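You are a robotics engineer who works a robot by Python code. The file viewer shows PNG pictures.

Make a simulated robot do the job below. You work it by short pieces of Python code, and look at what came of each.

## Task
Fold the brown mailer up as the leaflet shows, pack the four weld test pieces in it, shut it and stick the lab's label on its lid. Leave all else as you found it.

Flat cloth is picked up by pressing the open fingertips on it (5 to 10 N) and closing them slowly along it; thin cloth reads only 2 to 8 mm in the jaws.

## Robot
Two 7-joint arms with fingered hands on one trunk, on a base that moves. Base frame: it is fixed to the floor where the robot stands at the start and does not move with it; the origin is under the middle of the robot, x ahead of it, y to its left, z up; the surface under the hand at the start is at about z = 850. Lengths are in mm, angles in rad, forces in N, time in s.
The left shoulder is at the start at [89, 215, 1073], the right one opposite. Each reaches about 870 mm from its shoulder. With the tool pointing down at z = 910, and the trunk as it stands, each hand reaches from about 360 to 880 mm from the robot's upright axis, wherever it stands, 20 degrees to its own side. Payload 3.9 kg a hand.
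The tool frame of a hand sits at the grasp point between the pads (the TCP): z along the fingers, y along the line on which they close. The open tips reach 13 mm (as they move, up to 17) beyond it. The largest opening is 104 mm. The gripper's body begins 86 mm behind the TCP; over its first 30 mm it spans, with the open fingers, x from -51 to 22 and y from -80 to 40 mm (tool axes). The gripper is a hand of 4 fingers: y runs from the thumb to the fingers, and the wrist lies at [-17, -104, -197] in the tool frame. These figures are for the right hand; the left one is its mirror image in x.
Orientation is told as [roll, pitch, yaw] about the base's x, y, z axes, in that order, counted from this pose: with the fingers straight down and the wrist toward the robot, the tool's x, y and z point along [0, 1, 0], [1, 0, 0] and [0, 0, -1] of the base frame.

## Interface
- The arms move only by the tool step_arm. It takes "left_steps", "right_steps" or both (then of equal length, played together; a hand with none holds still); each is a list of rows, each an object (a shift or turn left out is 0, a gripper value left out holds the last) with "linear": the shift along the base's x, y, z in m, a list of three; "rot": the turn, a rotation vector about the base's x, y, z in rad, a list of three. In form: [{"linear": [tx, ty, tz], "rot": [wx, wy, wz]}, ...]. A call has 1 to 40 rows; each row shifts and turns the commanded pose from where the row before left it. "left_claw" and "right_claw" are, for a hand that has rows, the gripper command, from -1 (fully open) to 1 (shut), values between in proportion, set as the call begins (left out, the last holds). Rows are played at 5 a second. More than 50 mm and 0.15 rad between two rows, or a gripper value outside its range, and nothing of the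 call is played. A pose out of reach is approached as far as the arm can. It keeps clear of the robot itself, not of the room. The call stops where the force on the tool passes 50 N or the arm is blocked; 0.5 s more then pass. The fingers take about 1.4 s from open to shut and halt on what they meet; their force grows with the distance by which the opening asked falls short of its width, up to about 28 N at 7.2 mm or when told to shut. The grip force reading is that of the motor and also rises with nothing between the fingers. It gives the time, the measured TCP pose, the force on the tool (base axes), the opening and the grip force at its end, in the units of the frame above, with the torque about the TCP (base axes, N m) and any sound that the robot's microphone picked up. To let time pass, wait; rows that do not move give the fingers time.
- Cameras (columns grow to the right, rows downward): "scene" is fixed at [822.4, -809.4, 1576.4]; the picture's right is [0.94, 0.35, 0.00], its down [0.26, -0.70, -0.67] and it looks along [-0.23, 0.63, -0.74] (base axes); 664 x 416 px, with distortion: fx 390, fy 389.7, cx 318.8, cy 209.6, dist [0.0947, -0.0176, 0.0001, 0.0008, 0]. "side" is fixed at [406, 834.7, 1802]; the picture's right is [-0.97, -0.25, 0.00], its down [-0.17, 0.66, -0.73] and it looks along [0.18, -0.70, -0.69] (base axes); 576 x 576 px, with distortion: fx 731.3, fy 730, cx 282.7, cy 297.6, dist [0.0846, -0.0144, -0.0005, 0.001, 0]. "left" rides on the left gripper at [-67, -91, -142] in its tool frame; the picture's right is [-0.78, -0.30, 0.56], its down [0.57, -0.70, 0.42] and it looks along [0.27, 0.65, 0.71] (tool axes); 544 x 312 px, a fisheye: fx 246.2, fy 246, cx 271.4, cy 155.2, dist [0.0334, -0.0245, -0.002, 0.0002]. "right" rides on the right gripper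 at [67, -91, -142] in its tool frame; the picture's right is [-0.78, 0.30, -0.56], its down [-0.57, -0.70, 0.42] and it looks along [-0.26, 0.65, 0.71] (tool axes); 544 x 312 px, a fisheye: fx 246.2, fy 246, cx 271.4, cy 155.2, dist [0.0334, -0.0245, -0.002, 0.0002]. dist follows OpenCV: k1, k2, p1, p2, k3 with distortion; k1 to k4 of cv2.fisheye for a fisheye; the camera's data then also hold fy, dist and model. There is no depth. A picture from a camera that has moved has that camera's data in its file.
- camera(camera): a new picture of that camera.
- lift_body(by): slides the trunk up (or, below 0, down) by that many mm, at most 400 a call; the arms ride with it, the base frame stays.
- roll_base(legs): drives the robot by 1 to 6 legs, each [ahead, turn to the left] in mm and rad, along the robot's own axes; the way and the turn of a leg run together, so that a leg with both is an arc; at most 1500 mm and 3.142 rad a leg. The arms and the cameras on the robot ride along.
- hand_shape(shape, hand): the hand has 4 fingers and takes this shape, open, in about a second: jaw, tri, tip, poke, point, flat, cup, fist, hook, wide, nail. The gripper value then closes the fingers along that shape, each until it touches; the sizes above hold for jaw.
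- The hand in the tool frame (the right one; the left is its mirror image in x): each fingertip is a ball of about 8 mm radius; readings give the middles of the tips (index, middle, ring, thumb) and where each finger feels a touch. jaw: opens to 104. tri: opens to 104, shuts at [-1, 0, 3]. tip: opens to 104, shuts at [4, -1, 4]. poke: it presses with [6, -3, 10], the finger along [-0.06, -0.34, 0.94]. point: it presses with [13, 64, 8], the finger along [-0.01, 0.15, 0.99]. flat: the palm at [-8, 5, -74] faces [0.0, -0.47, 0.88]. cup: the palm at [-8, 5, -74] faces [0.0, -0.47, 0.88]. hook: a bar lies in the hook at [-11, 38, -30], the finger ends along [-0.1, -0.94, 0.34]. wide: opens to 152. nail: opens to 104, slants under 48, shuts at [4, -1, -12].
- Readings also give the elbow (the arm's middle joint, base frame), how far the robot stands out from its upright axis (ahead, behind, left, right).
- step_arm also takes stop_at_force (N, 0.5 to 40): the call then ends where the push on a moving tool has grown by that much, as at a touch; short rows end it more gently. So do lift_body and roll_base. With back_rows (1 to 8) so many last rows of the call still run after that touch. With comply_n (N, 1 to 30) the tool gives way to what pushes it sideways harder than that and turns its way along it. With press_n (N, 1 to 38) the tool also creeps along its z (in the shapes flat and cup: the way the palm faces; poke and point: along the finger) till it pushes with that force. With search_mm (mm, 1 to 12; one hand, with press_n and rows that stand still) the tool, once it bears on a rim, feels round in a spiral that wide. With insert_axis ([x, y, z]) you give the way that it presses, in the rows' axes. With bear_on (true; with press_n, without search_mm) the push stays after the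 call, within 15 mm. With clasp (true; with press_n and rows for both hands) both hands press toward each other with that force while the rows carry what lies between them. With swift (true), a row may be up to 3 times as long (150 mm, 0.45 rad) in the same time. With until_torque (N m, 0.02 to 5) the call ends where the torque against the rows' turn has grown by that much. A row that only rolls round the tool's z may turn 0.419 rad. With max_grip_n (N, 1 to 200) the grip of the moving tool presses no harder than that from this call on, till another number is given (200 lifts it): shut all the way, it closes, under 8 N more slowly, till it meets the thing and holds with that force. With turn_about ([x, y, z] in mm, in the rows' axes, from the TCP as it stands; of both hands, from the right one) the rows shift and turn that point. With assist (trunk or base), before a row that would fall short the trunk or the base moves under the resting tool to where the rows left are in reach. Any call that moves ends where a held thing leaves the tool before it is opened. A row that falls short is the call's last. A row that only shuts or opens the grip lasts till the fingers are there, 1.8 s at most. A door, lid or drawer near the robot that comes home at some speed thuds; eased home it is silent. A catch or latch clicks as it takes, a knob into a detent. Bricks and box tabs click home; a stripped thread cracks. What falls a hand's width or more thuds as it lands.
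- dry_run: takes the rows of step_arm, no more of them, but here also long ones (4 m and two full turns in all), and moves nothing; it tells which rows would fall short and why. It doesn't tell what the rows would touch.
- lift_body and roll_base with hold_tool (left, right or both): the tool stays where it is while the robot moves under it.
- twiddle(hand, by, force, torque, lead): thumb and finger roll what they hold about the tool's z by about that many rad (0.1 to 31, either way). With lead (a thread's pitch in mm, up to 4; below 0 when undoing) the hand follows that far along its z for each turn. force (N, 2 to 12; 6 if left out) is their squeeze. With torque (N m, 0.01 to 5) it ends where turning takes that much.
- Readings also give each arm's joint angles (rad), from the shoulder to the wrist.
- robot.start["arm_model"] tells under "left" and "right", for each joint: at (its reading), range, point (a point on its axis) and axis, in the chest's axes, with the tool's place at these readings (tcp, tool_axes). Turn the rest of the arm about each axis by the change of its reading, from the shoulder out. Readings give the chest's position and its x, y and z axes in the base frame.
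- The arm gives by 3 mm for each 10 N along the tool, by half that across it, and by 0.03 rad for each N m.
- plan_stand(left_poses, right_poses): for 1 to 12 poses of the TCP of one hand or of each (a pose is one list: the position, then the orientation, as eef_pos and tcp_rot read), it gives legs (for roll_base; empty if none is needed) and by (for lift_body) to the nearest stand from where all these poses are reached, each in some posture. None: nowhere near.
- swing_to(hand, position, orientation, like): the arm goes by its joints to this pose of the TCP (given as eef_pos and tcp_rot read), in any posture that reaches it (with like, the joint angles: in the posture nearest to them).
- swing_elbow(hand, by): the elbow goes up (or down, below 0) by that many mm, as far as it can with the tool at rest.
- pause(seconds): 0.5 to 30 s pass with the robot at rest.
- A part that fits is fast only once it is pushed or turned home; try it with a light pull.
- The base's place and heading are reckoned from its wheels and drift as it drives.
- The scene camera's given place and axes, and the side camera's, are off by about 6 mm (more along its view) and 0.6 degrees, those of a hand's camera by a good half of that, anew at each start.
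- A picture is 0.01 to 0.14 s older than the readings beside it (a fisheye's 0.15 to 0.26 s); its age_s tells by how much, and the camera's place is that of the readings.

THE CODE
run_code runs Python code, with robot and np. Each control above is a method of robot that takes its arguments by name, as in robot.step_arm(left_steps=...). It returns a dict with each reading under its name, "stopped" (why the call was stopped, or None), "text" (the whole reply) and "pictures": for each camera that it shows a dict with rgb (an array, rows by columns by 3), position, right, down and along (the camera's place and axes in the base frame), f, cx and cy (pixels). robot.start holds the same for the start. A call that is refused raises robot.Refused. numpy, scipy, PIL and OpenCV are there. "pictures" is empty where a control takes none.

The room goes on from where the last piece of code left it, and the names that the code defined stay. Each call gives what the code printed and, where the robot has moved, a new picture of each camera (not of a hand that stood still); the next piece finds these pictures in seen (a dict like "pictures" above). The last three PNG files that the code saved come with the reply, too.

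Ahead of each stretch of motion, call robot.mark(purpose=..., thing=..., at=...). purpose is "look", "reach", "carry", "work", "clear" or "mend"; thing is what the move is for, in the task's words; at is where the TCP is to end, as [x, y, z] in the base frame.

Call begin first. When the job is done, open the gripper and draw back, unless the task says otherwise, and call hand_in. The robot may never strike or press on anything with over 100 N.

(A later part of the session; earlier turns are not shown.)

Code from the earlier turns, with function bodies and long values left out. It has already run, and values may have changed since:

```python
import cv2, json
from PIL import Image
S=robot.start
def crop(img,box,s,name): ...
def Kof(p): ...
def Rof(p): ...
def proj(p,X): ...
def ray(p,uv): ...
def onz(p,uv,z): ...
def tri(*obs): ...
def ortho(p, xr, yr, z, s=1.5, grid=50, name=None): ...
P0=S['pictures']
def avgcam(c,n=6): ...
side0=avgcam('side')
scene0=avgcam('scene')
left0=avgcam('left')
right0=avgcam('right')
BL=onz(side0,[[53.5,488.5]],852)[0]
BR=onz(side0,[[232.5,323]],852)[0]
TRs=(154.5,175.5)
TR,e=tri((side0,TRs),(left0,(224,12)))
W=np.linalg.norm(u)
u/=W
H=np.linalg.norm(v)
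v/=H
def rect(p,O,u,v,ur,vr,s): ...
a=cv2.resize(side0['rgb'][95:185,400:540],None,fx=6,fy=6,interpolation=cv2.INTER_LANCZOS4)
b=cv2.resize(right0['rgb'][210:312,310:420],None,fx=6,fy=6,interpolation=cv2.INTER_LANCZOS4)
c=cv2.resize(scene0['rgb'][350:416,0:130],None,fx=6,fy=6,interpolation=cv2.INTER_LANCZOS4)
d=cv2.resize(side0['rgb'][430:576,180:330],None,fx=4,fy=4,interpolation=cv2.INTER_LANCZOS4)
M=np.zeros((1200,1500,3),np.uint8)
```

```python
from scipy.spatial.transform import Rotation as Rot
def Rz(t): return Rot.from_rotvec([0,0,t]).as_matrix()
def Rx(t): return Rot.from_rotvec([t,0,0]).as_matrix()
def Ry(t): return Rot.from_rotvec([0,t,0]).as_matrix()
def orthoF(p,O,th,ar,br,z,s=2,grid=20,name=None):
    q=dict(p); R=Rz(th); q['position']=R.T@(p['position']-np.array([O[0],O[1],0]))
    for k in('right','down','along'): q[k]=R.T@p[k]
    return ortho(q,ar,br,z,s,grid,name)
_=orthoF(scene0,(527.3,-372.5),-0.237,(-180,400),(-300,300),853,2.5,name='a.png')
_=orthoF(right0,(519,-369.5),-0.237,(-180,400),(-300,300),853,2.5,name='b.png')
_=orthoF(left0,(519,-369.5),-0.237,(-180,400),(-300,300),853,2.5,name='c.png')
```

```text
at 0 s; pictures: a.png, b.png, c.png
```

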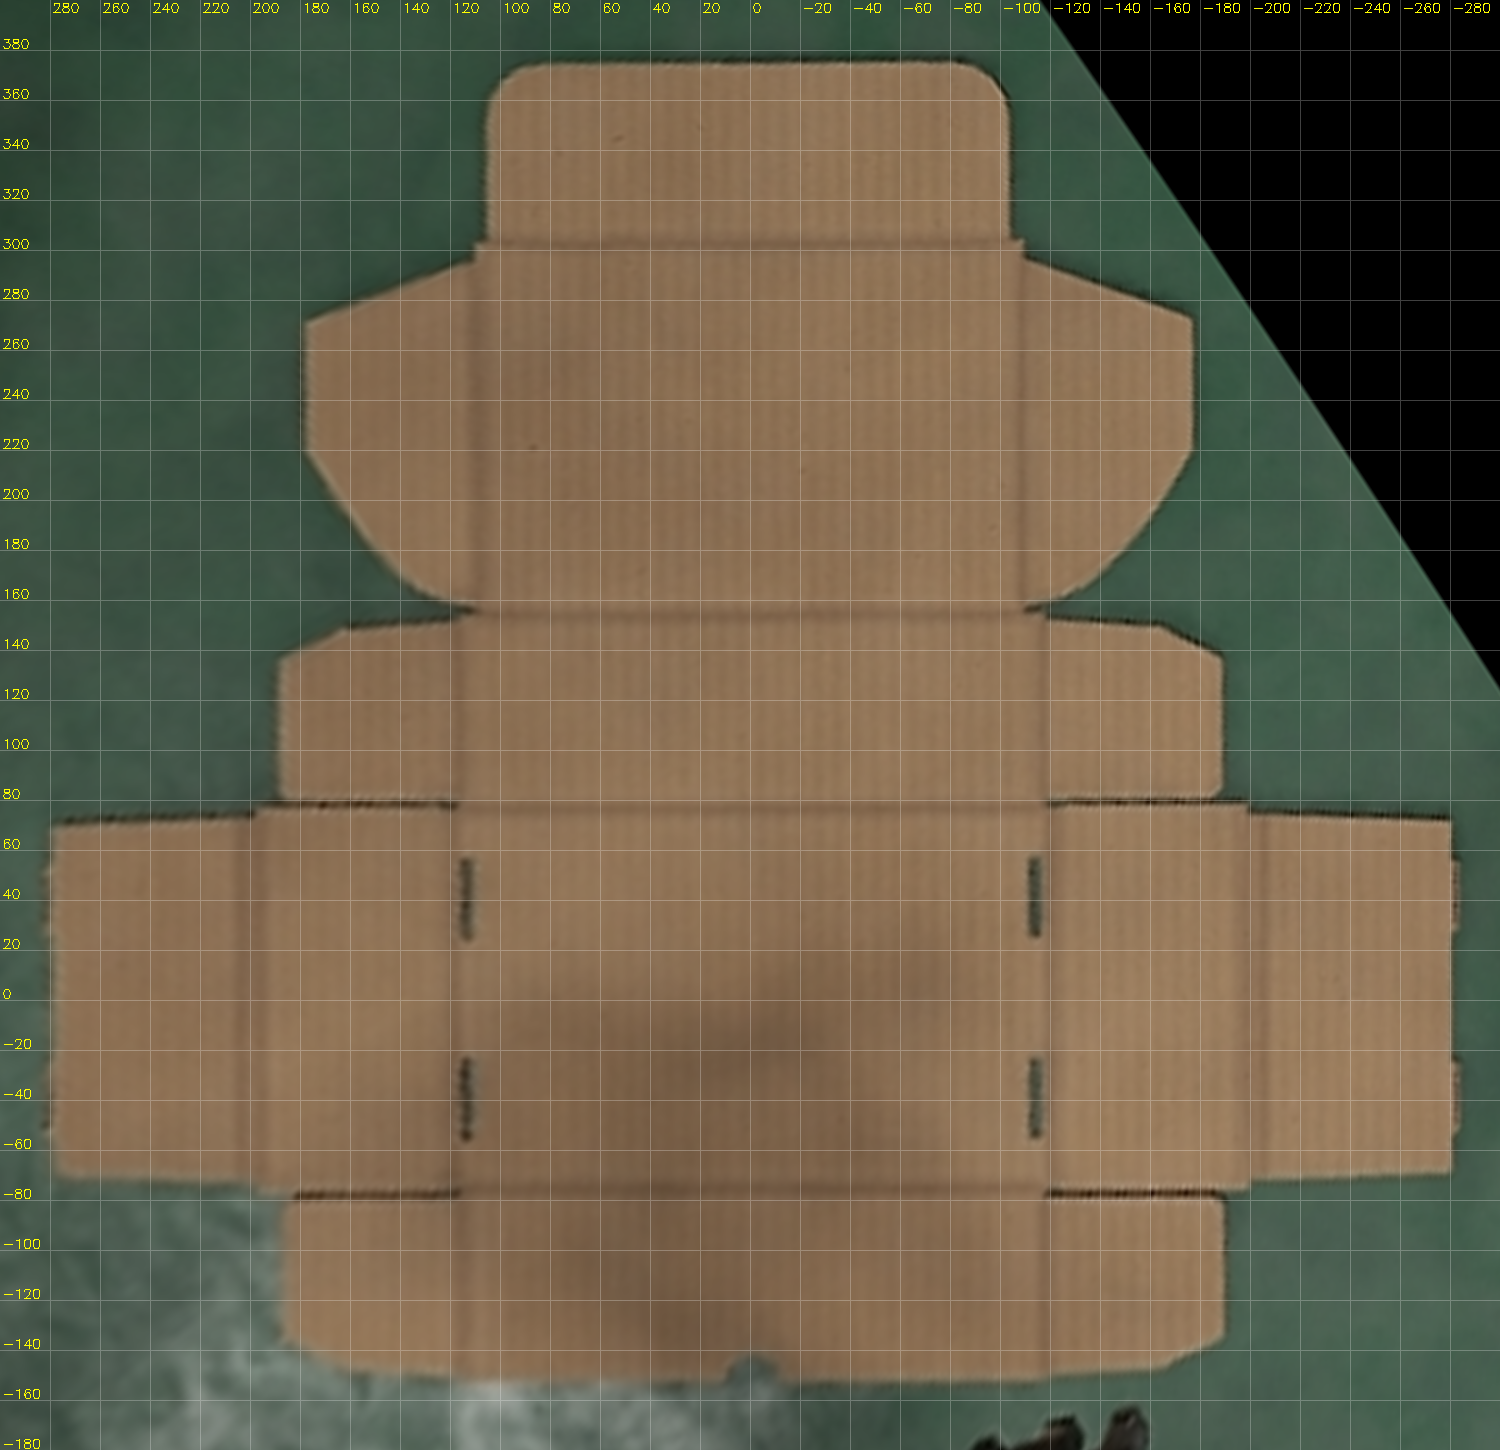

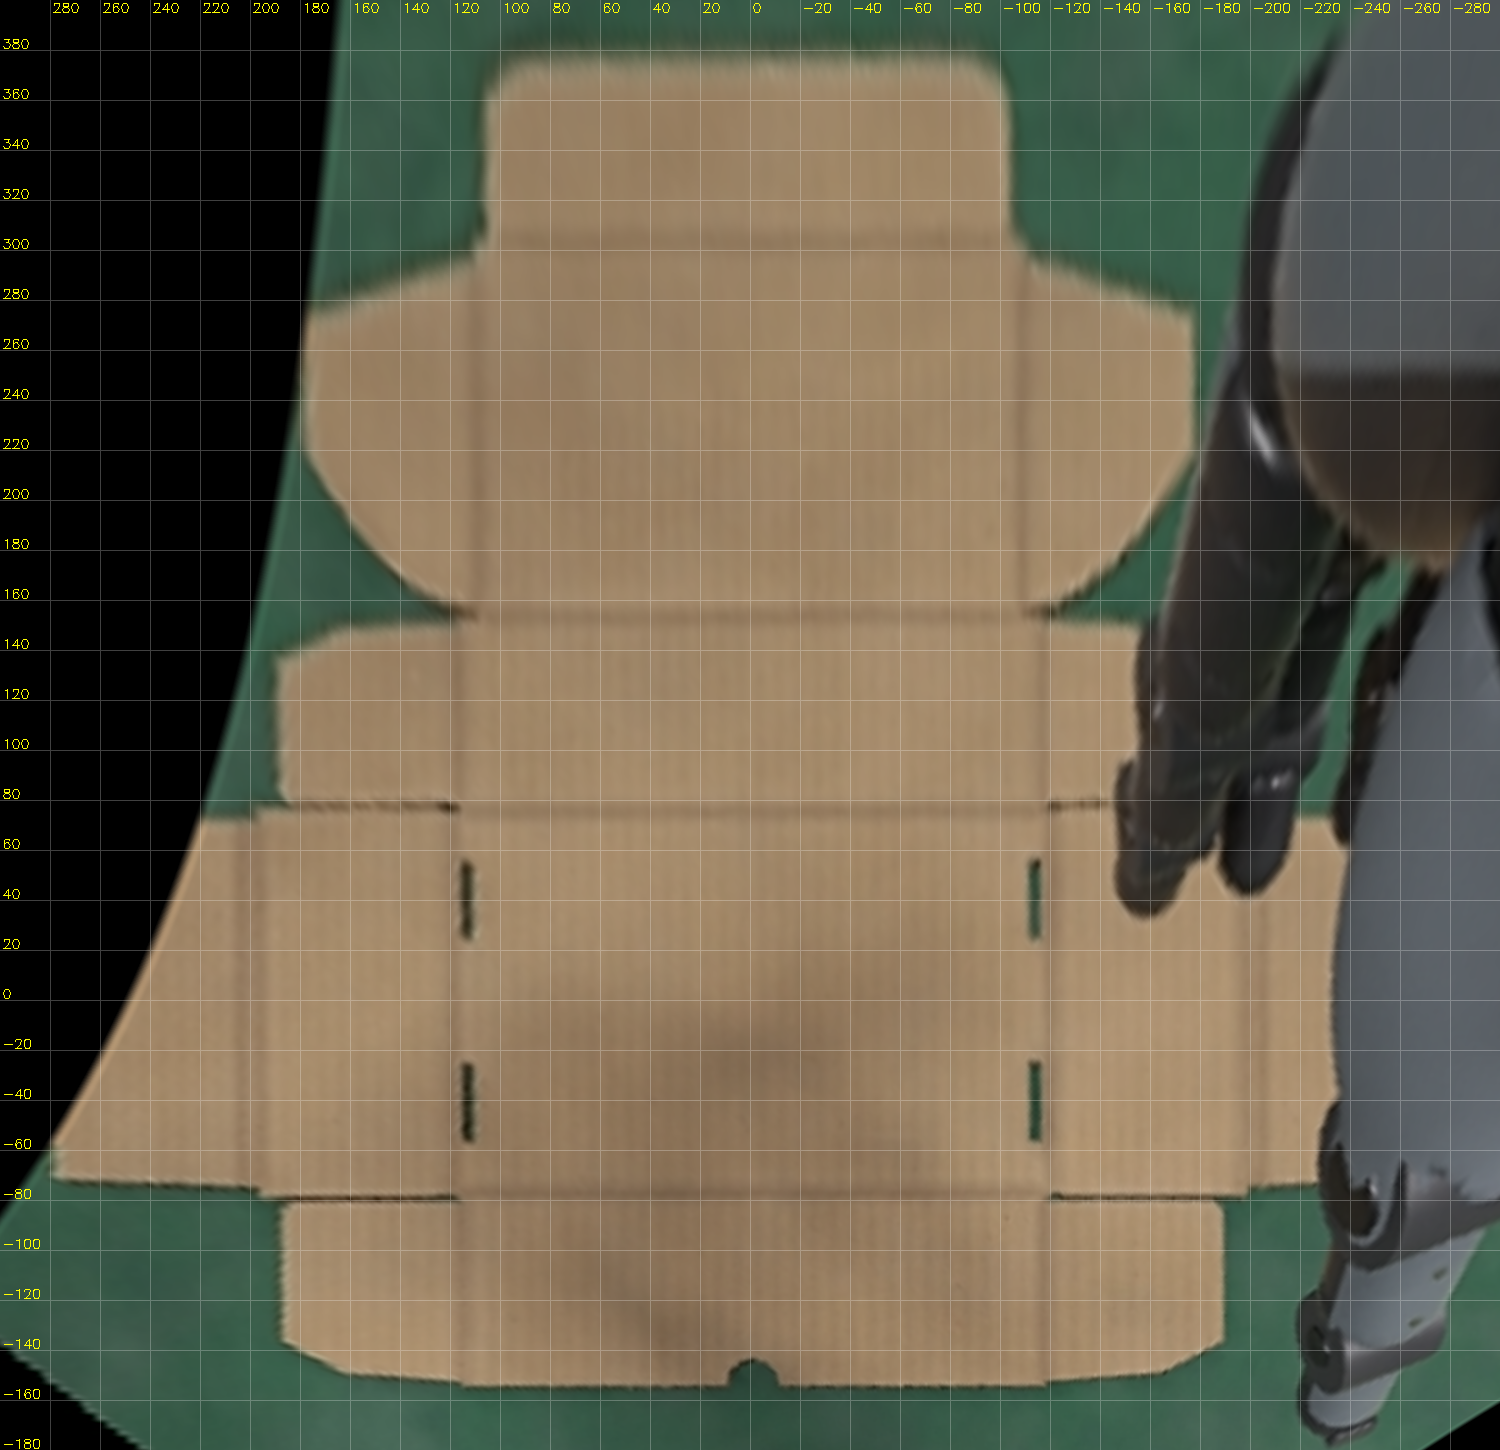

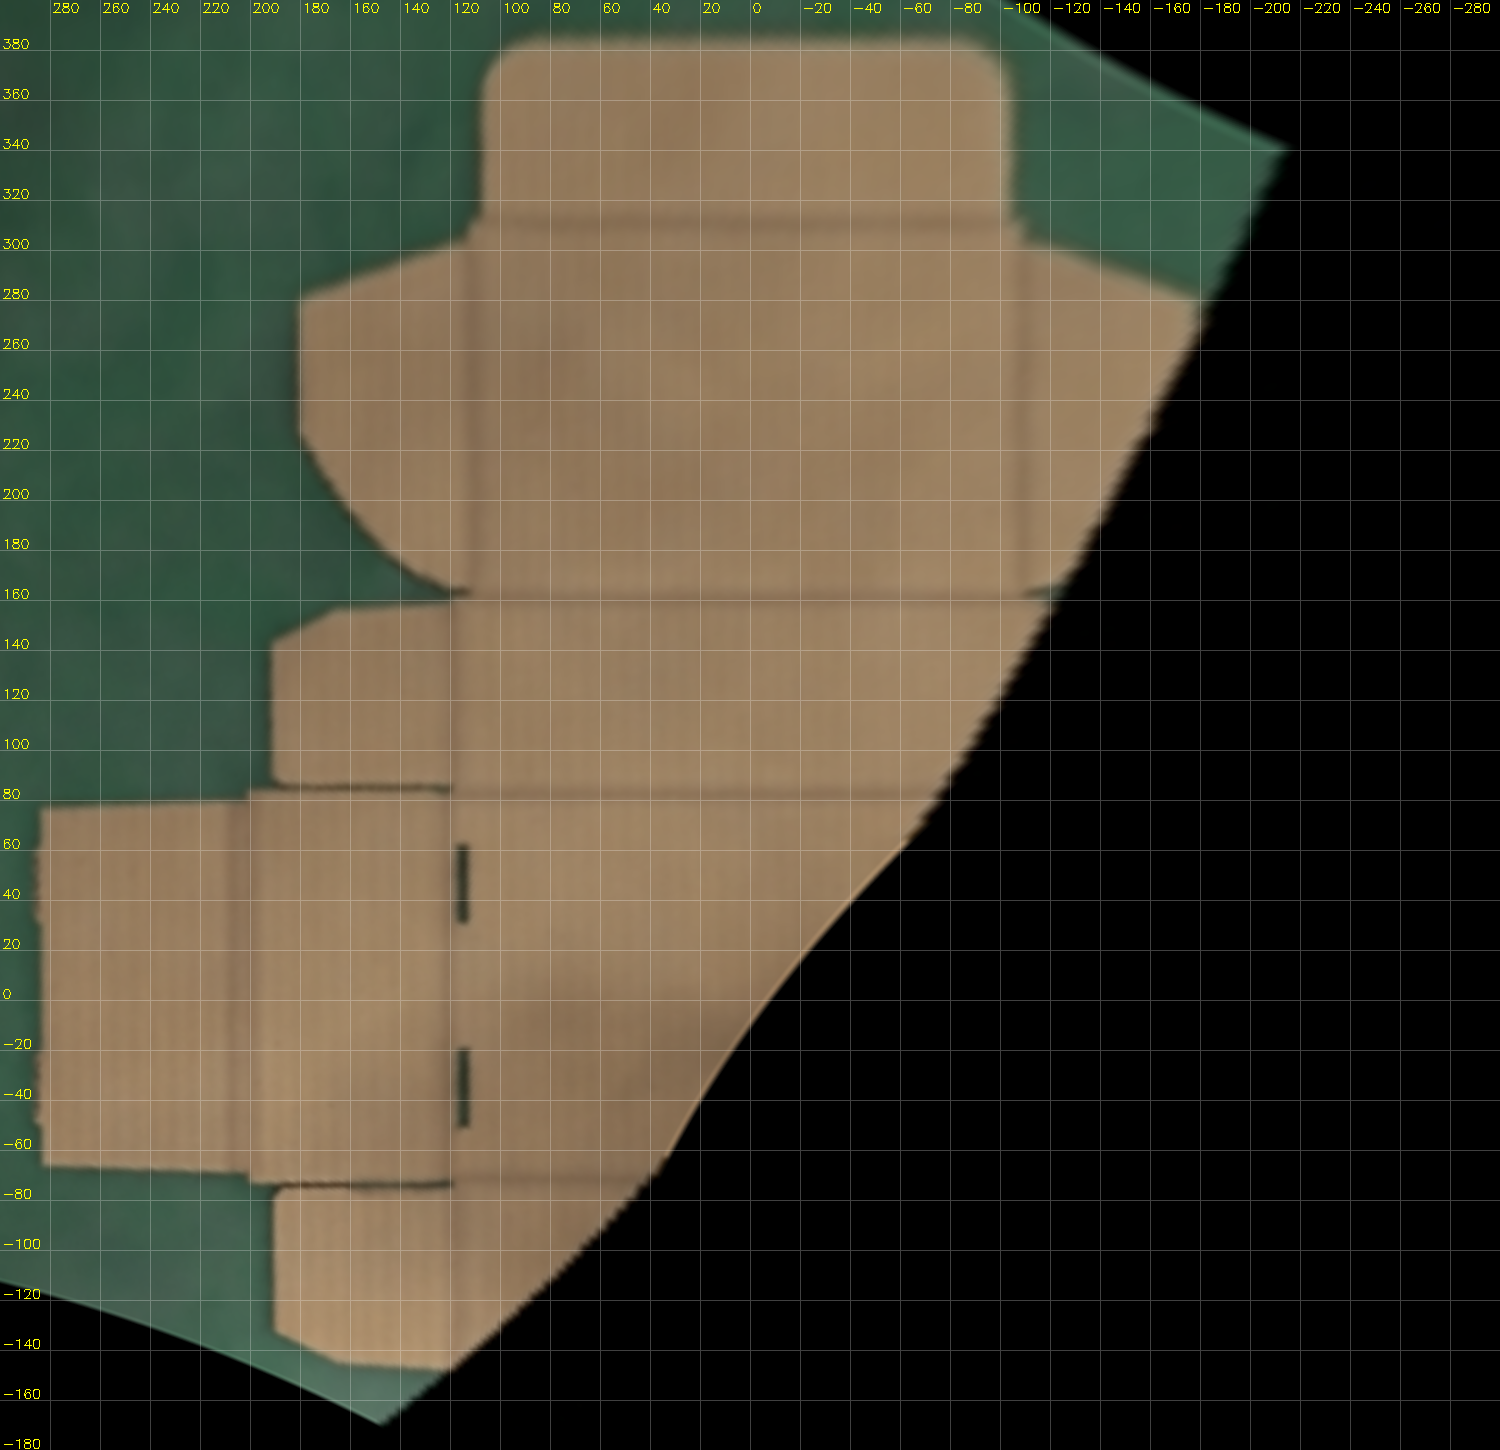

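```python
def up(img,box,s): 
    x0,y0,x1,y1=box; return cv2.resize(img[y0:y1,x0:x1],None,fx=s,fy=s,interpolation=cv2.INTER_CUBIC)
def gam(im,g=0.6): return (255*(im/255.)**g).astype(np.uint8)
def sheet(ims,name,W=1560):
    rows=[];cur=[];w=0
    for im in ims:
        if w+im.shape[1]>W and cur: rows.append(cur);cur=[];w=0
        cur.append(im);w+=im.shape[1]+4
    rows.append(cur)
    H=sum(max(i.shape[0] for i in r)+4 for r in rows); WW=max(sum(i.shape[1]+4 for i in r) for r in rows)
    M=np.zeros((H,WW,3),np.uint8);y=0
    for r in rows:
        x=0
        for i in r: M[y:y+i.shape[0],x:x+i.shape[1]]=i; x+=i.shape[1]+4
        y+=max(i.shape[0] for i in r)+4
    Image.fromarray(M).save(name)
sheet([gam(up(side0['rgb'],(255,170,370,260),7)),gam(up(side0['rgb'],(440,95,530,175),8)),gam(up(scene0['rgb'],(115,200,185,280),7)),gam(up(right0['rgb'],(220,240,290,305),7)),gam(up(right0['rgb'],(260,110,330,175),7))],'a.png')
_=orthoF(side0,(0,0),0,(-300,600),(-500,500),250,1.0,grid=50,name='b.png')
_=orthoF(right0,(0,0),0,(-300,600),(-500,500),250,1.0,grid=50,name='c.png')
```

```text
at 0 s; pictures: a.png, b.png, c.png
```

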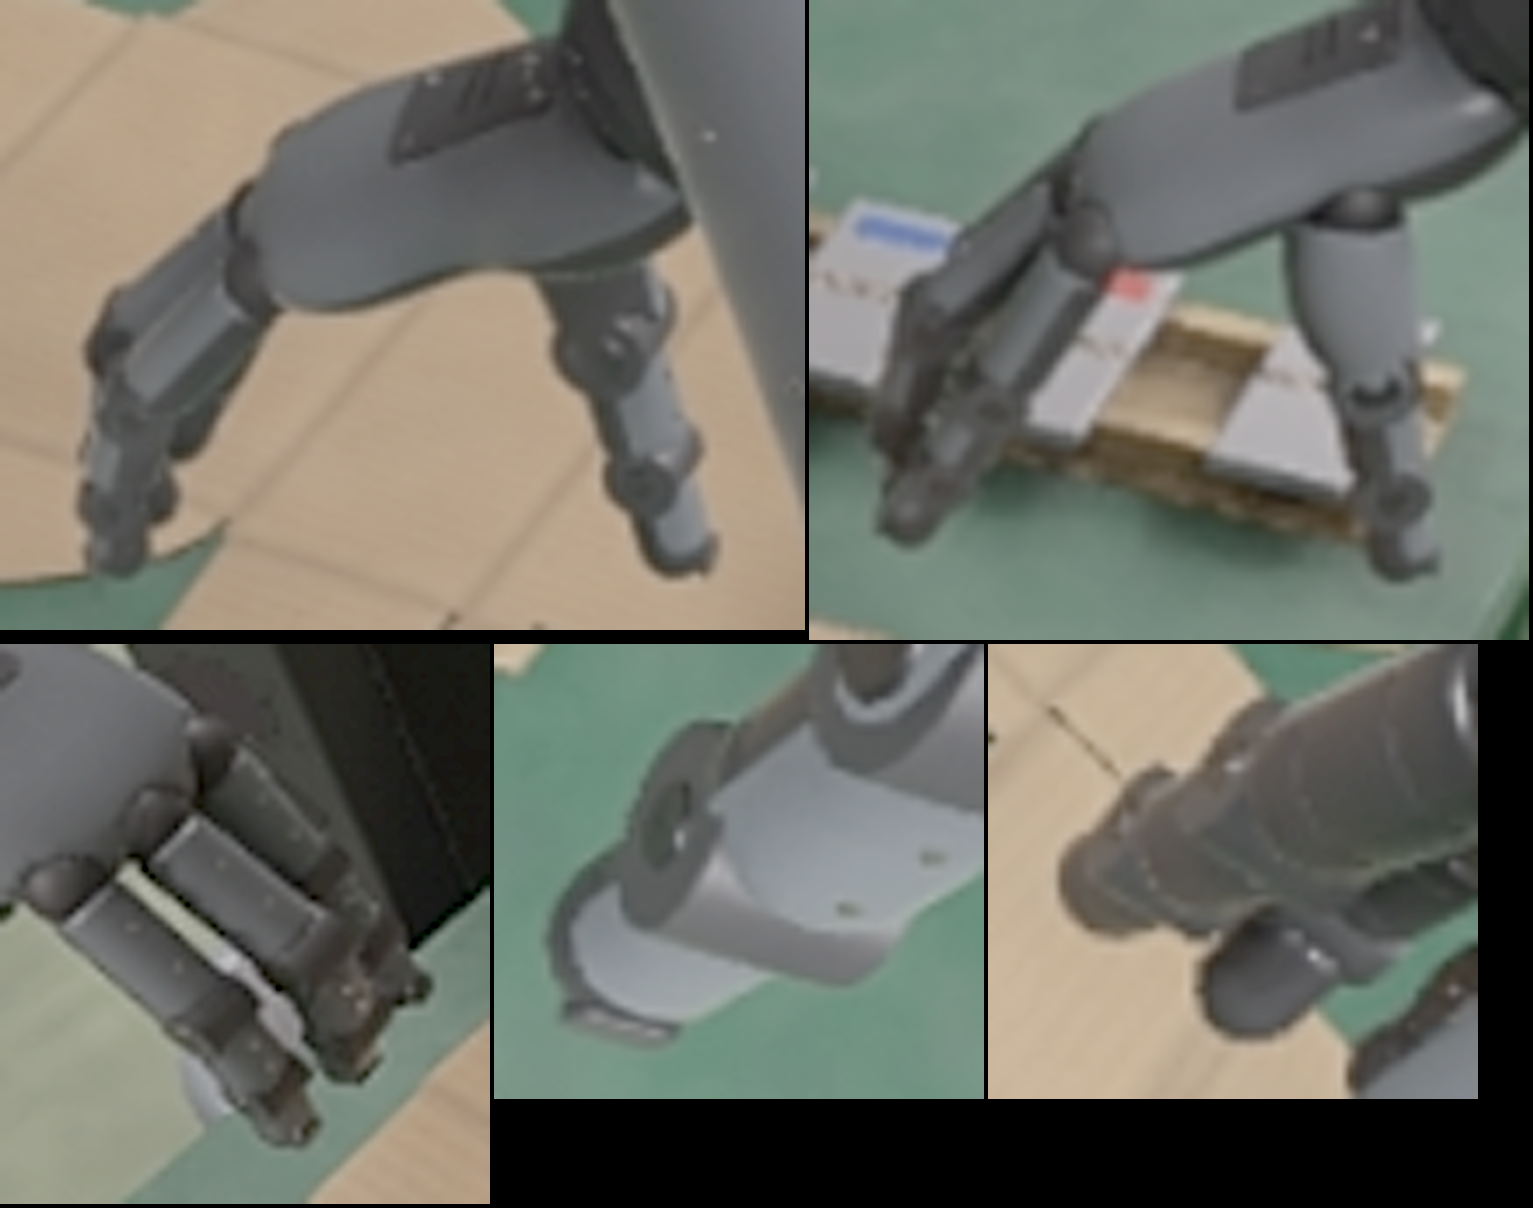

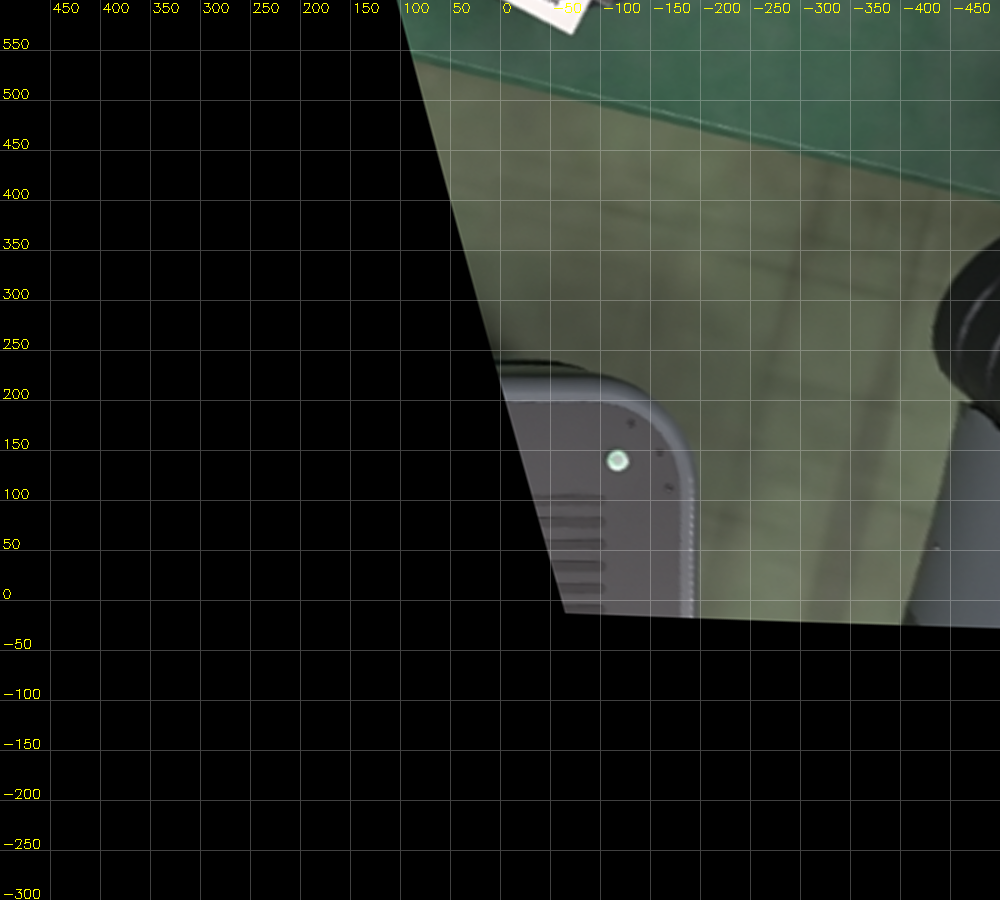

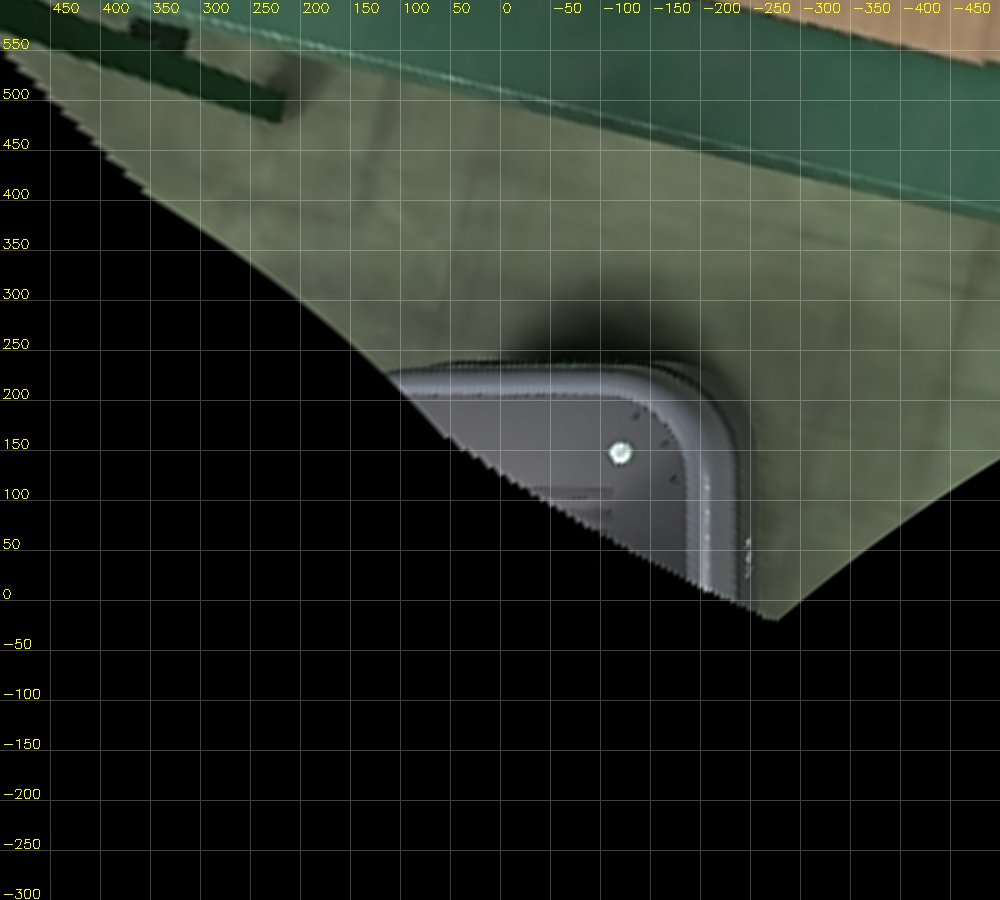

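```python
from scipy.optimize import least_squares
np.set_printoptions(precision=1,suppress=True,linewidth=160)
R0=np.array([[0,1,0],[1,0,0],[0,0,-1.]]).T
def rpy2R(r): return Rot.from_euler('xyz',r).as_matrix()@R0
def R2rpy(R): return Rot.from_matrix(R@R0.T).as_euler('xyz')
AM=S['arm_model']
def fk(h,q):
    m=AM[h]; R=np.eye(3); t=np.zeros(3); pts=[]
    for i in range(7):
        p=np.array(m['point'][i]); a=np.array(m['axis'][i]); a=a/np.linalg.norm(a)
        pts.append(R@p+t)
        Ri=Rot.from_rotvec(a*(q[i]-m['at'][i])).as_matrix()
        t=R@(p-Ri@p)+t; R=R@Ri
    return R@np.array(m['tcp'])+t, R@np.array(m['tool_axes']).T, np.array(pts)
def ik(h,p,R,q0,w=2.0,qref=None):
    rg=np.array(AM[h]['range']); qref=np.array(q0) if qref is None else np.array(qref)
    def f(q):
        P,Rr,_=fk(h,q); return np.r_[P-p,200*Rot.from_matrix(Rr@R.T).as_rotvec(),w*(q-qref)]
    r=least_squares(f,np.clip(q0,rg[:,0]+.06,rg[:,1]-.06),bounds=(rg[:,0]+.05,rg[:,1]-.05),max_nfev=60)
    return r.x,np.linalg.norm(r.fun[:6])
def iks(h,p,R,n=14,seed=0):
    rg=np.array(AM[h]['range']); rs=np.random.RandomState(seed); out=[]
    for i in range(n):
        q0=rg[:,0]+(rg[:,1]-rg[:,0])*(0.15+.7*rs.rand(7))
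        q,e=ik(h,p,R,q0,w=1.5,qref=rg.mean(1))
        if e<2 and not any(np.abs(q-o).max()<.3 for o in out): out.append(q)
    return out
# tool orientation in box frame: yaw (fingers' side heading), tilt (+: fingers point away from the wrist), roll about tool y-heading
def TR(yaw,tilt=0,lean=0): return Rz(np.radians(yaw))@Ry(-np.radians(tilt))@Rx(np.radians(lean))@R0
def show(h,p,R,ub=510,dz=200):
    pc=np.array([p[0]+ub,p[1],p[2]+850-1048-dz])
    print(h,p)
    for q in iks(h,pc,R):
        pts=fk(h,q)[2]; print('   ',np.round(q,2).tolist(),'elbow',pts[3]+[0,0,198+dz],'wrist',pts[5]+[0,0,198+dz])
show('left',[-10,20,14],TR(-45))
show('left',[0,0,14],TR(-90))
show('right',[-150,-40,14],TR(0,25))
show('right',[0,-275,14],TR(90,25))
show('left',[0,275,14],TR(-90,25))
show('right',[205,-167,14],TR(60,25))
show('right',[205,-167,60],TR(60+180,-55))
show('right',[60,-100,60],TR(90,40))
```

```text
left [-10, 20, 14]
    [0.3, 0.47, -0.47, 1.76, -2.46, 1.15, 2.95] elbow [187.5 335.3 155.3] wrist [438.1 105.8 210.5]
    [1.33, 0.92, -1.69, 1.74, -2.09, 0.5, -2.51] elbow [334.2 375.  396. ] wrist [438.  105.7 210.5]
    [0.43, 0.66, -0.91, 1.99, 0.53, -1.05, 0.36] elbow [211.2 371.5 188.5] wrist [438.1 105.7 210.6]
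left [0, 0, 14]
    [1.13, 0.79, -1.52, 1.38, -1.08, 0.7, 2.01] elbow [331.9 358.8 332.7] wrist [526.8 104.4 210.6]
    [1.45, 0.77, -2.02, 1.47, -0.46, 0.46, 1.67] elbow [356.6 333.8 404.6] wrist [526.8 104.4 210.6]
    [1.9, 0.43, -2.38, 1.45, -2.71, -0.46, -1.82] elbow [369.8 209.1 499.9] wrist [526.8 104.5 210.5]
    [0.64, 0.58, -0.84, 1.73, 1.25, -1.16, -0.66] elbow [267.2 342.9 213.3] wrist [526.9 104.4 210.6]
right [-150, -40, 14]
    [-0.42, 0.44, -1.01, 2.11, -1.13, -0.99, 1.3] elbow [ -41.9 -316.2  144.8] wrist [182.3 -56.9 148. ]
    [-0.19, 0.63, -0.92, 2.42, 2.42, 1.23, -2.03] elbow [  31.6 -373.9  152.5] wrist [182.2 -56.8 147.9]
    [1.94, -0.11, -2.27, 2.13, -2.43, 1.61, -0.14] elbow [334.7 -62.4 456.5] wrist [182.3 -56.8 148. ]
right [0, -275, 14]
    [0.61, 1.13, -1.14, 1.08, -0.46, 1.27, 1.04] elbow [ 215.1 -457.6  296.3] wrist [ 526.8 -452.7  148. ]
    [0.29, 0.57, 0.08, 1.37, 1.64, -1.72, -1.48] elbow [ 183.6 -376.1  176.8] wrist [ 526.8 -452.7  148. ]
    [1.4, 1.05, -2.23, 1.1, -2.81, -1.24, -2.29] elbow [ 311.3 -406.5  414.5] wrist [ 526.8 -452.7  147.9]
left [0, 275, 14]
    [0.61, 1.13, -1.14, 1.08, -0.46, 1.27, 1.04] elbow [215.  458.  296.5] wrist [526.7 452.6 148.1]
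    [0.29, 0.58, 0.08, 1.37, 1.64, -1.72, -1.48] elbow [183.6 376.4 176.9] wrist [526.9 452.7 148. ]
    [1.4, 1.05, -2.23, 1.1, -2.81, -1.24, -2.29] elbow [311.3 406.7 414.6] wrist [526.8 452.7 147.9]
right [205, -167, 14]
    [0.9, 0.61, -1.19, 0.54, -0.36, 0.87, 1.3] elbow [ 315.  -330.5  264.1] wrist [ 640.6 -329.3  148. ]
    [0.73, 0.28, 0.08, 0.87, 1.25, -1.17, -1.29] elbow [ 298.6 -276.9  215.5] wrist [ 640.7 -329.3  148. ]
    [1.31, 0.6, -2.0, 0.52, -2.72, -0.88, -1.84] elbow [ 360.8 -301.7  348.6] wrist [ 640.6 -329.3  148. ]
right [205, -167, 60]
    [1.16, 0.79, -1.35, 0.83, -1.29, 1.05, -0.9] elbow [ 337.6 -355.6  346.9] wrist [ 649.8 -246.1  258.3]
    [0.89, 0.68, -0.79, 1.23, 1.22, -1.3, 2.62] elbow [ 313.9 -350.5  280.3] wrist [ 649.9 -246.2  258.2]
    [0.83, -0.03, 0.3, 1.04, 0.13, -1.65, 2.13] elbow [ 308.3 -189.   221.1] wrist [ 649.9 -246.1  258.3]
right [60, -100, 60]
    [1.31, 0.86, -1.85, 1.03, -2.81, -1.16, -2.13] elbow [ 339.  -363.8  377.8] wrist [ 586.8 -306.3  143.4]
    [0.76, 0.83, -1.18, 1.04, -0.3, 1.16, 1.1] elbow [ 274.3 -391.9  265. ] wrist [ 586.8 -306.3  143.4]
    [0.46, 0.3, 0.03, 1.3, 1.63, -1.58, -1.38] elbow [ 234.9 -295.1  165.8] wrist [ 586.8 -306.3  143.4]
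at 0 s; pictures: none, as the robot has not moved
```

```python
robot.mark(purpose='reach',thing='brown mailer',at=[585,-440,1224])
r=robot.lift_body(by=150); print(r['stopped'])
C=np.array([521,-369.]); TH=-0.237
tgt=C-510*np.array([np.cos(TH),np.sin(TH)])
x,y,h=r['robot x, y, heading']; d=tgt-[x,y]; ang=np.arctan2(d[1],d[0])
legs=[[0,float(ang-h)],[float(np.linalg.norm(d)),0],[0,float(TH-ang)]]; print(legs)
r=robot.roll_base(legs=legs); print(r['text'])
ST=r
```

```text
None
[[0, -1.4814040610841326], [248.86621449616308, 0], [0, 1.2394040610841328]]
clock: 11.0
left_eef_pos: [584.5, -457.8, 1223.2]
left_tcp_rot: [-0.001, 0.001, -0.264]
left_ft_force: [-0.6, 0.3, 0.6]
left_torque: [0.0, -0.04, -0.01]
left_opening: 103.7
left_grip_force: 0.1
left_shape: jaw
left_fingertips: [[-12.0, 58.8, 3.1], [10.9, 59.7, 3.4], [34.9, 60.2, 0.0], [-0.7, -60.0, -0.2]]
left_joint angles: [1.915, 0.698, -1.225, 1.283, -1.756, 1.511, -2.14]
left_elbow: [432.6, -83.5, 1344.3]
right_eef_pos: [229.1, -821.0, 1135.9]
right_tcp_rot: [-0.001, 0.001, -0.262]
right_ft_force: [0.4, -0.1, 0.0]
right_torque: [0.02, -0.03, -0.03]
right_opening: 103.8
right_grip_force: 0.1
right_shape: jaw
right_fingertips: [[11.8, 59.2, 3.0], [-11.5, 60.0, 3.8], [-35.2, 59.9, -0.9], [0.0, -59.6, 1.3]]
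right_joint angles: [-0.513, 1.061, 1.154, 2.297, 1.51, -1.66, 0.168]
right_elbow: [-120.1, -711.6, 1097.7]
trunk travel left (down, up): [-649.0, 291.0]
robot x, y, heading: [26.7, -247.6, -0.265]
stands out: [669.0, 243.0, 334.0, 556.0]
chest position: [27.3, -250.4, 1197.0]
chest axes: [[0.9654, -0.2607, 0.0002], [0.2607, 0.9654, 0.0007], [-0.0003, -0.0006, 1.0]]
at 11 s; pictures: scene, right, left, side
```

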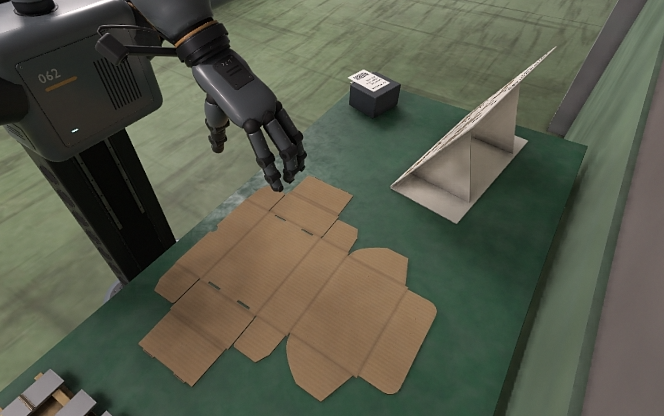

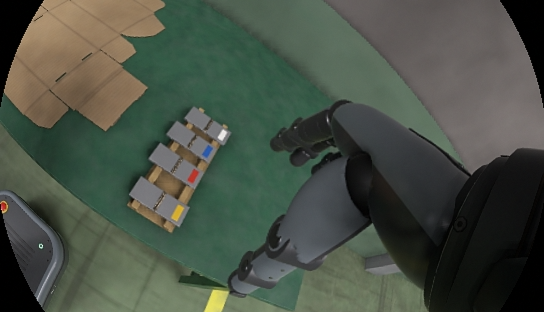

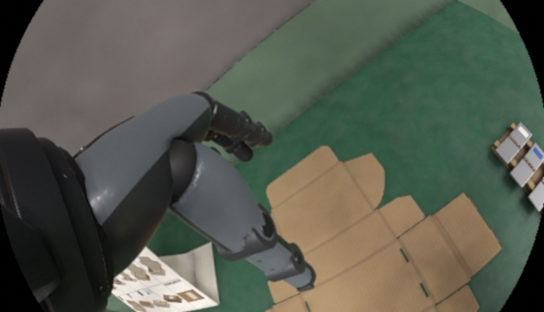

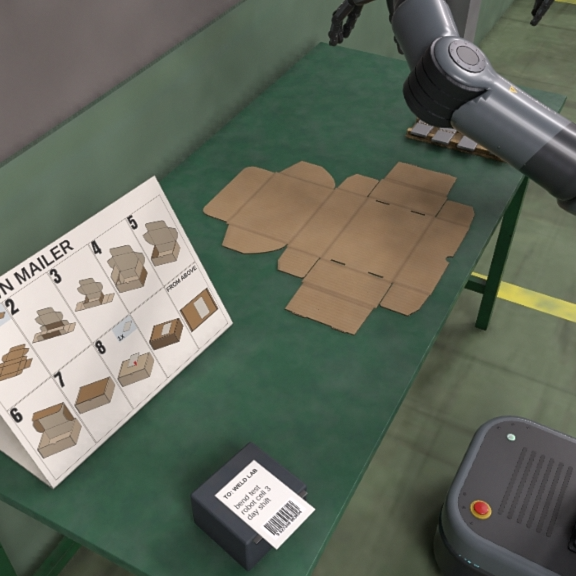

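```python
from scipy.ndimage import map_coordinates, gaussian_filter
side1=avgcam('side'); scene1=avgcam('scene'); left1=avgcam('left'); right1=avgcam('right')
# panels: name -> (parent, hinge point, hinge axis, polygon) in flat coordinates (a,b)
def mir(P): return [(a,-b) for a,b in P]
PAN={}
PAN['base']=(None,None,None,[(-76.5,-119.5),(76.5,-119.5),(76.5,119.5),(-76.5,119.5)])
PAN['F']=('base',(-76.5,0),(0,1,0),[(-76.5,117),(-154,117),(-154,10),(-147,7),(-144,0),(-147,-7),(-154,-10),(-154,-117),(-76.5,-117)])
PAN['B']=('base',(76.5,0),(0,-1,0),[(76.5,117),(154.5,117),(154.5,-117),(76.5,-117)])
PAN['lid']=('B',(154.5,0),(0,-1,0),[(154.5,109.5),(303.5,109.5),(303.5,-109.5),(154.5,-109.5)])
PAN['tuck']=('lid',(303.5,0),(0,-1,0),[(303.5,105),(355,105),(369,99),(375,85),(375,-85),(369,-99),(355,-105),(303.5,-105)])
for s,n in((1,'L'),(-1,'R')):
    m=(lambda P:P) if s>0 else mir
    PAN['eF'+n]=('F',(0,117*s),(s,0,0),m([(-79.5,117),(-79.5,188.5),(-136,188.5),(-149,165),(-152,117)]))
    PAN['eB'+n]=('B',(0,117*s),(s,0,0),m([(79.5,117),(79.5,188.5),(136,188.5),(149,165),(152,117)]))
    PAN['d'+n]=('lid',(0,109.5*s),(s,0,0),m([(157,109.5),(161,126),(172,142),(190,157.5),(220,177.5),(272,177.5),(296,109.5)]))
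    PAN['S'+n]=('base',(0,119.5*s),(s,0,0),m([(-77.3,119.5),(-77.3,198),(77.3,198),(77.3,119.5)]))
    PAN['T'+n]=('S'+n,(0,198*s),(s,0,0),m([(-74,198),(-74,205.5),(74,205.5),(74,198)]))
    PAN['I'+n]=('T'+n,(0,205.5*s),(s,0,0),m([(-74,205.5),(-70.5,280),(-55,280),(-53,283),(-28,283),(-26,280),(26,280),(28,283),(53,283),(55,280),(70.5,280),(74,205.5)]))
def panT(ang):
    T={}
    for k,(par,hp,ax,poly) in PAN.items():
        if par is None: T[k]=(np.eye(3),np.zeros(3)); continue
        Rp,tp=T[par]; Ri=Rot.from_rotvec(np.array(ax)*np.radians(ang.get(k,0))).as_matrix(); p=np.array([hp[0],hp[1],1.0])
        T[k]=(Rp@Ri,Rp@(p-Ri@p)+tp)
    return T
def panpts(ang,k,P,z=1.0):
    R,t=panT(ang)[k]; P=np.array(P,float).reshape(-1,2); return np.c_[P,np.full(len(P),z)]@R.T+t
half=[(-154,14),(-154,117),(-152,117),(-149,165),(-136,188.5),(-81,188.5),None,(-74,199),(-70.5,280),None,(-68,280),(-58,280),None,(-22,280),(22,280),None,(58,280),(68,280),None,(70.5,280),(74,199),None,(81,188.5),(136,188.5),(149,165),(151,135),None,(172,142),(190,157.5),(220,177.5),(272,177.5),(296,109.5),None,(305,105),(355,105),None,(375,85),(375,0)]
EP=[];EN=[]
for sg in(1,-1):
    for p,q in zip(half[:-1],half[1:]):
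        if p is None or q is None: continue
        p=np.array(p,float);q=np.array(q,float);L=np.linalg.norm(q-p)
        if L<9: continue
        t=(q-p)/L;n=np.array([-t[1],t[0]])
        for s_ in np.arange(4,L-3,4): EP.append((p+t*s_)*[1,sg]);EN.append(n*[1,sg])
EP=np.array(EP);EN=np.array(EN)
def chroma(p):
    f=p['rgb'].astype(float); return (f[...,0]-f[...,1])
def edgeobs(p,X,Xn,rng=5):
    ch=gaussian_filter(chroma(p),0.5); uv=proj(p,X); n=proj(p,Xn)-uv; return ch,uv,n
def findedges(p,X,N,Tn,rng):
    ch=gaussian_filter(chroma(p),0.4); uv=proj(p,X); t=proj(p,X+Tn)-uv; t/=np.linalg.norm(t,axis=1,keepdims=True)+1e-9
    n=np.c_[-t[:,1],t[:,0]]; n*=np.sign(np.sum(n*(proj(p,X+N)-uv),1))[:,None]
    ss=np.arange(-rng,rng+.01,.25); pr=map_coordinates(ch,[uv[:,1,None]+n[:,1,None]*ss,uv[:,0,None]+n[:,0,None]*ss],order=1,cval=np.nan)
    out=np.full(len(X),np.nan)
    for i in range(len(X)):
        a,b=pr[i,:4].mean(),pr[i,-4:].mean()
        if not(a>15 and b<-8): continue
        j=np.where((pr[i,:-1]>(a+b)/2)&(pr[i,1:]<=(a+b)/2))[0]
        if len(j)==1: j=j[0]; out[i]=ss[j]+.25*(pr[i,j]-(a+b)/2)/(pr[i,j]-pr[i,j+1])
    ok=~np.isnan(out); return ok,uv+n*out[:,None],n
def fitflat(p,x0,full=True,zt=851.):
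    x=np.array(list(x0)+[0,0,0],float); P3=np.c_[EP,np.zeros(len(EP))];N3=np.c_[EN,np.zeros(len(EP))];T3=np.c_[-EN[:,1],EN[:,0],np.zeros(len(EP))]
    def pose(x): return Rz(x[2])@Rot.from_rotvec([x[4],x[5],0]).as_matrix(),np.array([x[0],x[1],zt+x[3]])
    for rng in(9,6,4,3.5):
        R,t=pose(x); ok,tg,n=findedges(p,P3@R.T+t,N3@R.T,T3@R.T,rng)
        def f(y):
            R,t=pose(y); e=np.sum((proj(p,P3[ok]@R.T+t)-tg[ok])*n[ok],1)
            return np.r_[e,(y[3]/5,y[4]/.01,y[5]/.01) if full else (y[3]*100,y[4]*1e5,y[5]*1e5)]
        r=least_squares(f,x,loss='soft_l1',f_scale=.4,x_scale=[1,1,.002,1,.002,.002]); x=r.x
    return x,ok.sum(),np.std(r.fun[:-3]),pose(x)
FIT={}
for nm,p,x0 in(('scene1',scene1,(527,-373,-.237)),('side1',side1,(515,-367,-.237)),('right0',right0,(519,-370,-.237)),('left0',left0,(524,-370,-.237)),('right1',right1,(519,-370,-.237)),('left1',left1,(521,-370,-.237))):
    for full in(False,True):
        x,n,sd,ps=fitflat(p,x0,full); print(nm,full,np.round(x,4).tolist(),n,round(sd,2))
    FIT[nm]=ps
```

```text
scene1 False [527.16, -372.8803, -0.2333, 0.0005, 0.0, -0.0] 379 0.21
scene1 True [527.4367, -373.545, -0.2343, 1.4097, 0.0014, -0.0047] 378 0.16
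side1 False [515.326, -366.5313, -0.2393, 0.0008, -0.0, -0.0] 396 0.22
side1 True [514.7077, -361.6882, -0.2407, 4.5513, -0.0051, 0.002] 394 0.17
right0 False [518.7762, -369.663, -0.2347, 0.0015, 0.0, -0.0] 289 0.43
right0 True [518.0643, -370.0967, -0.234, 1.9184, 0.0014, -0.0042] 283 0.26
left0 False [528.3189, -369.0078, -0.231, 0.0011, -0.0, -0.0] 212 0.73
left0 True [524.8413, -367.4561, -0.2335, 6.1328, -0.0004, 0.0007] 221 0.22
right1 False [518.59, -373.1136, -0.2356, 0.0002, -0.0, -0.0] 170 0.25
right1 True [519.1246, -373.3341, -0.2397, -0.3654, -0.0031, -0.0076] 171 0.16
left1 False [525.7673, -374.9461, -0.241, 0.0006, -0.0, -0.0] 195 0.73
left1 True [522.678, -373.4126, -0.238, 10.1655, 0.0065, 0.0006] 204 0.17
at 11 s; pictures: none, as the robot has not moved
```

```python
from scipy.spatial.transform import Slerp
from scipy.interpolate import CubicSpline, PchipInterpolator
from scipy.spatial.transform import RotationSpline
BX=dict(O=np.array([520.5,-373.,851.]),th=-0.238)   # z: table top (to be touched)
def Wp(p): return BX['O']+np.asarray(p,float)@Rz(BX['th']).T
def Bp(P): return (np.asarray(P,float)-BX['O'])@Rz(BX['th'])
def WR(R): return Rz(BX['th'])@R
def BR(R): return Rz(BX['th']).T@R
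CAMFIX={}
def setfix(ztop=2.):
    for c in('scene','side'):
        R,t=FIT[c+'1']; Rc=Rz(REF['th'])@R.T; CAMFIX[c]=(Rc,REF['O']+[0,0,ztop]-Rc@t)
REF=dict(O=BX['O'].copy(),th=BX['th']); setfix()
def fixcam(c,p):
    q=dict(p)
    if c in CAMFIX:
        Rc,t=CAMFIX[c]; q['position']=Rc@p['position']+t
        for k in('right','down','along'): q[k]=Rc@p[k]
    return q
def cam(c,n=3): return fixcam(c,avgcam(c,n))
def cur(h): return Bp(ST[h+'_eef_pos']),BR(rpy2R(ST[h+'_tcp_rot']))
def tips(h):
    p,R=cur(h); return p+np.array(ST[h+'_fingertips'])@R.T
def rep(hs=('left','right')):
    print('t',ST['clock'],'stopped:',ST['stopped'])
    for h in hs:
        p,R=cur(h); print(h,'p',p,'rpy',np.degrees(R2rpy(R)),'F',np.array(ST[h+'_ft_force'])@Rz(BX['th']),'open',ST[h+'_opening'],'grip',ST[h+'_grip_force'],'q',np.round(ST[h+'_joint angles'],2).tolist(),'elb',Bp(ST[h+'_elbow']))
        print('   tips',tips(h).round(1).tolist())
    for l in ST['text'].split('\n'):
        k=l.split(':')[0]
        if not any(k.startswith(x) for x in('clock','left_eef','left_tcp','left_ft','left_torque','left_opening','left_grip','left_shape','left_fingertips','left_joint','left_elbow','right_eef','right_tcp','right_ft','right_torque','right_opening','right_grip','right_shape','right_fingertips','right_joint','right_elbow','trunk travel','robot x','stands out','chest')): print('  >',l)
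def path(h,wps,v=35,w=0.12,n=None,ease=True,start=None):
    # wps: list of (p,R) in the box frame; smooth path from the present pose
    P=[start or cur(h)]+[(np.array(p,float),R) for p,R in wps]
    d=[max(np.linalg.norm(b[0]-a[0])/v,Rot.from_matrix(b[1]@a[1].T).magnitude()/w,1e-3) for a,b in zip(P[:-1],P[1:])]
    s=np.r_[0,np.cumsum(d)]
    N=n or int(np.ceil(s[-1]*(1.2 if ease else 1)))+(1 if ease else 0)
    u=np.arange(N+1)/N
    if ease:
        vv=np.minimum(1,np.minimum((np.arange(N)+.7)/2.5,(N-np.arange(N)-.3)/2.5)); u=np.r_[0,np.cumsum(vv)]/vv.sum()
    ps=PchipInterpolator(s,[p for p,_ in P])(u*s[-1])
    Rs=Slerp(s,Rot.from_matrix([R for _,R in P]))(np.clip(u*s[-1],0,s[-1])).as_matrix()
    return list(zip(ps,Rs))
def rows(P):
    Z=Rz(BX['th'])
    return [{'linear':(Z@(b[0]-a[0])/1000).tolist(),'rot':(Z@Rot.from_matrix(b[1]@a[1].T).as_rotvec()).tolist()} for a,b in zip(P[:-1],P[1:])]
def claw(op,mx=104.): return float(np.clip(1-2*op/mx,-1,1))
def go(L=None,R=None,v=35,w=0.12,ease=True,dry=False,n=None,**kw):
    global ST
    W_={'left':L,'right':R}; Ps={h:path(h,x,v,w,n,ease) for h,x in W_.items() if x}
    N=max(len(p)-1 for p in Ps.values()); Ps={h:path(h,W_[h],v,w,N,ease) for h in Ps}
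    a={h+'_steps':rows(p) for h,p in Ps.items()}
    if dry: print(N,robot.dry_run(**a)['text']); return Ps
    assert N<=40,N
    ST=robot.step_arm(**a,**kw); return Ps
def still(h,n=2,**kw):
    global ST
    ST=robot.step_arm(**{h+'_steps':[{'linear':[0,0,0]}]*n},**kw)
def mark(purpose,thing,p): robot.mark(purpose=purpose,thing=thing,at=Wp(p).round(1).tolist())
def shape(h,s):
    global ST
    ST=robot.hand_shape(shape=s,hand=h)
def swing(h,p,R,like=None):
    global ST
    kw=dict(like=list(like)) if like is not None else {}
    ST=robot.swing_to(hand=h,position=Wp(p).tolist(),orientation=R2rpy(WR(R)).tolist(),**kw)
mark('reach','brown mailer',[8,50,100])
swing('left',[8,50,100],TR(-90),like=[0.7,0.6,-0.8,1.7,1.25,-1.16,-0.66]); rep()
```

```text
t 15.6 stopped: None
left p [ 7.1 49.5 99.5] rpy [  0.2  -0.2 -90.1] F [ 0.5 -0.4 -0.3] open 103.8 grip 0.0 q [0.7, 0.79, -0.6, 1.96, 1.46, -1.37, -0.54] elb [-227.1  388.4  212.3]
   tips [[-4.9, -9.3, 96.6], [18.0, -10.2, 96.4], [42.0, -10.8, 99.9], [6.5, 109.5, 99.5]]
right p [-177.5 -503.6  285.2] rpy [-0.1  0.1 -1.4] F [ 0.7  0.9 -0.2] open 103.8 grip 0.0 q [-0.51, 1.06, 1.16, 2.3, 1.51, -1.66, 0.17] elb [-544.1 -478.3  250. ]
   tips [[-118.0, -493.3, 282.1], [-117.8, -516.6, 281.4], [-118.5, -540.3, 286.1], [-237.0, -502.1, 284.0]]
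at 16 s; pictures: scene, left, side
```

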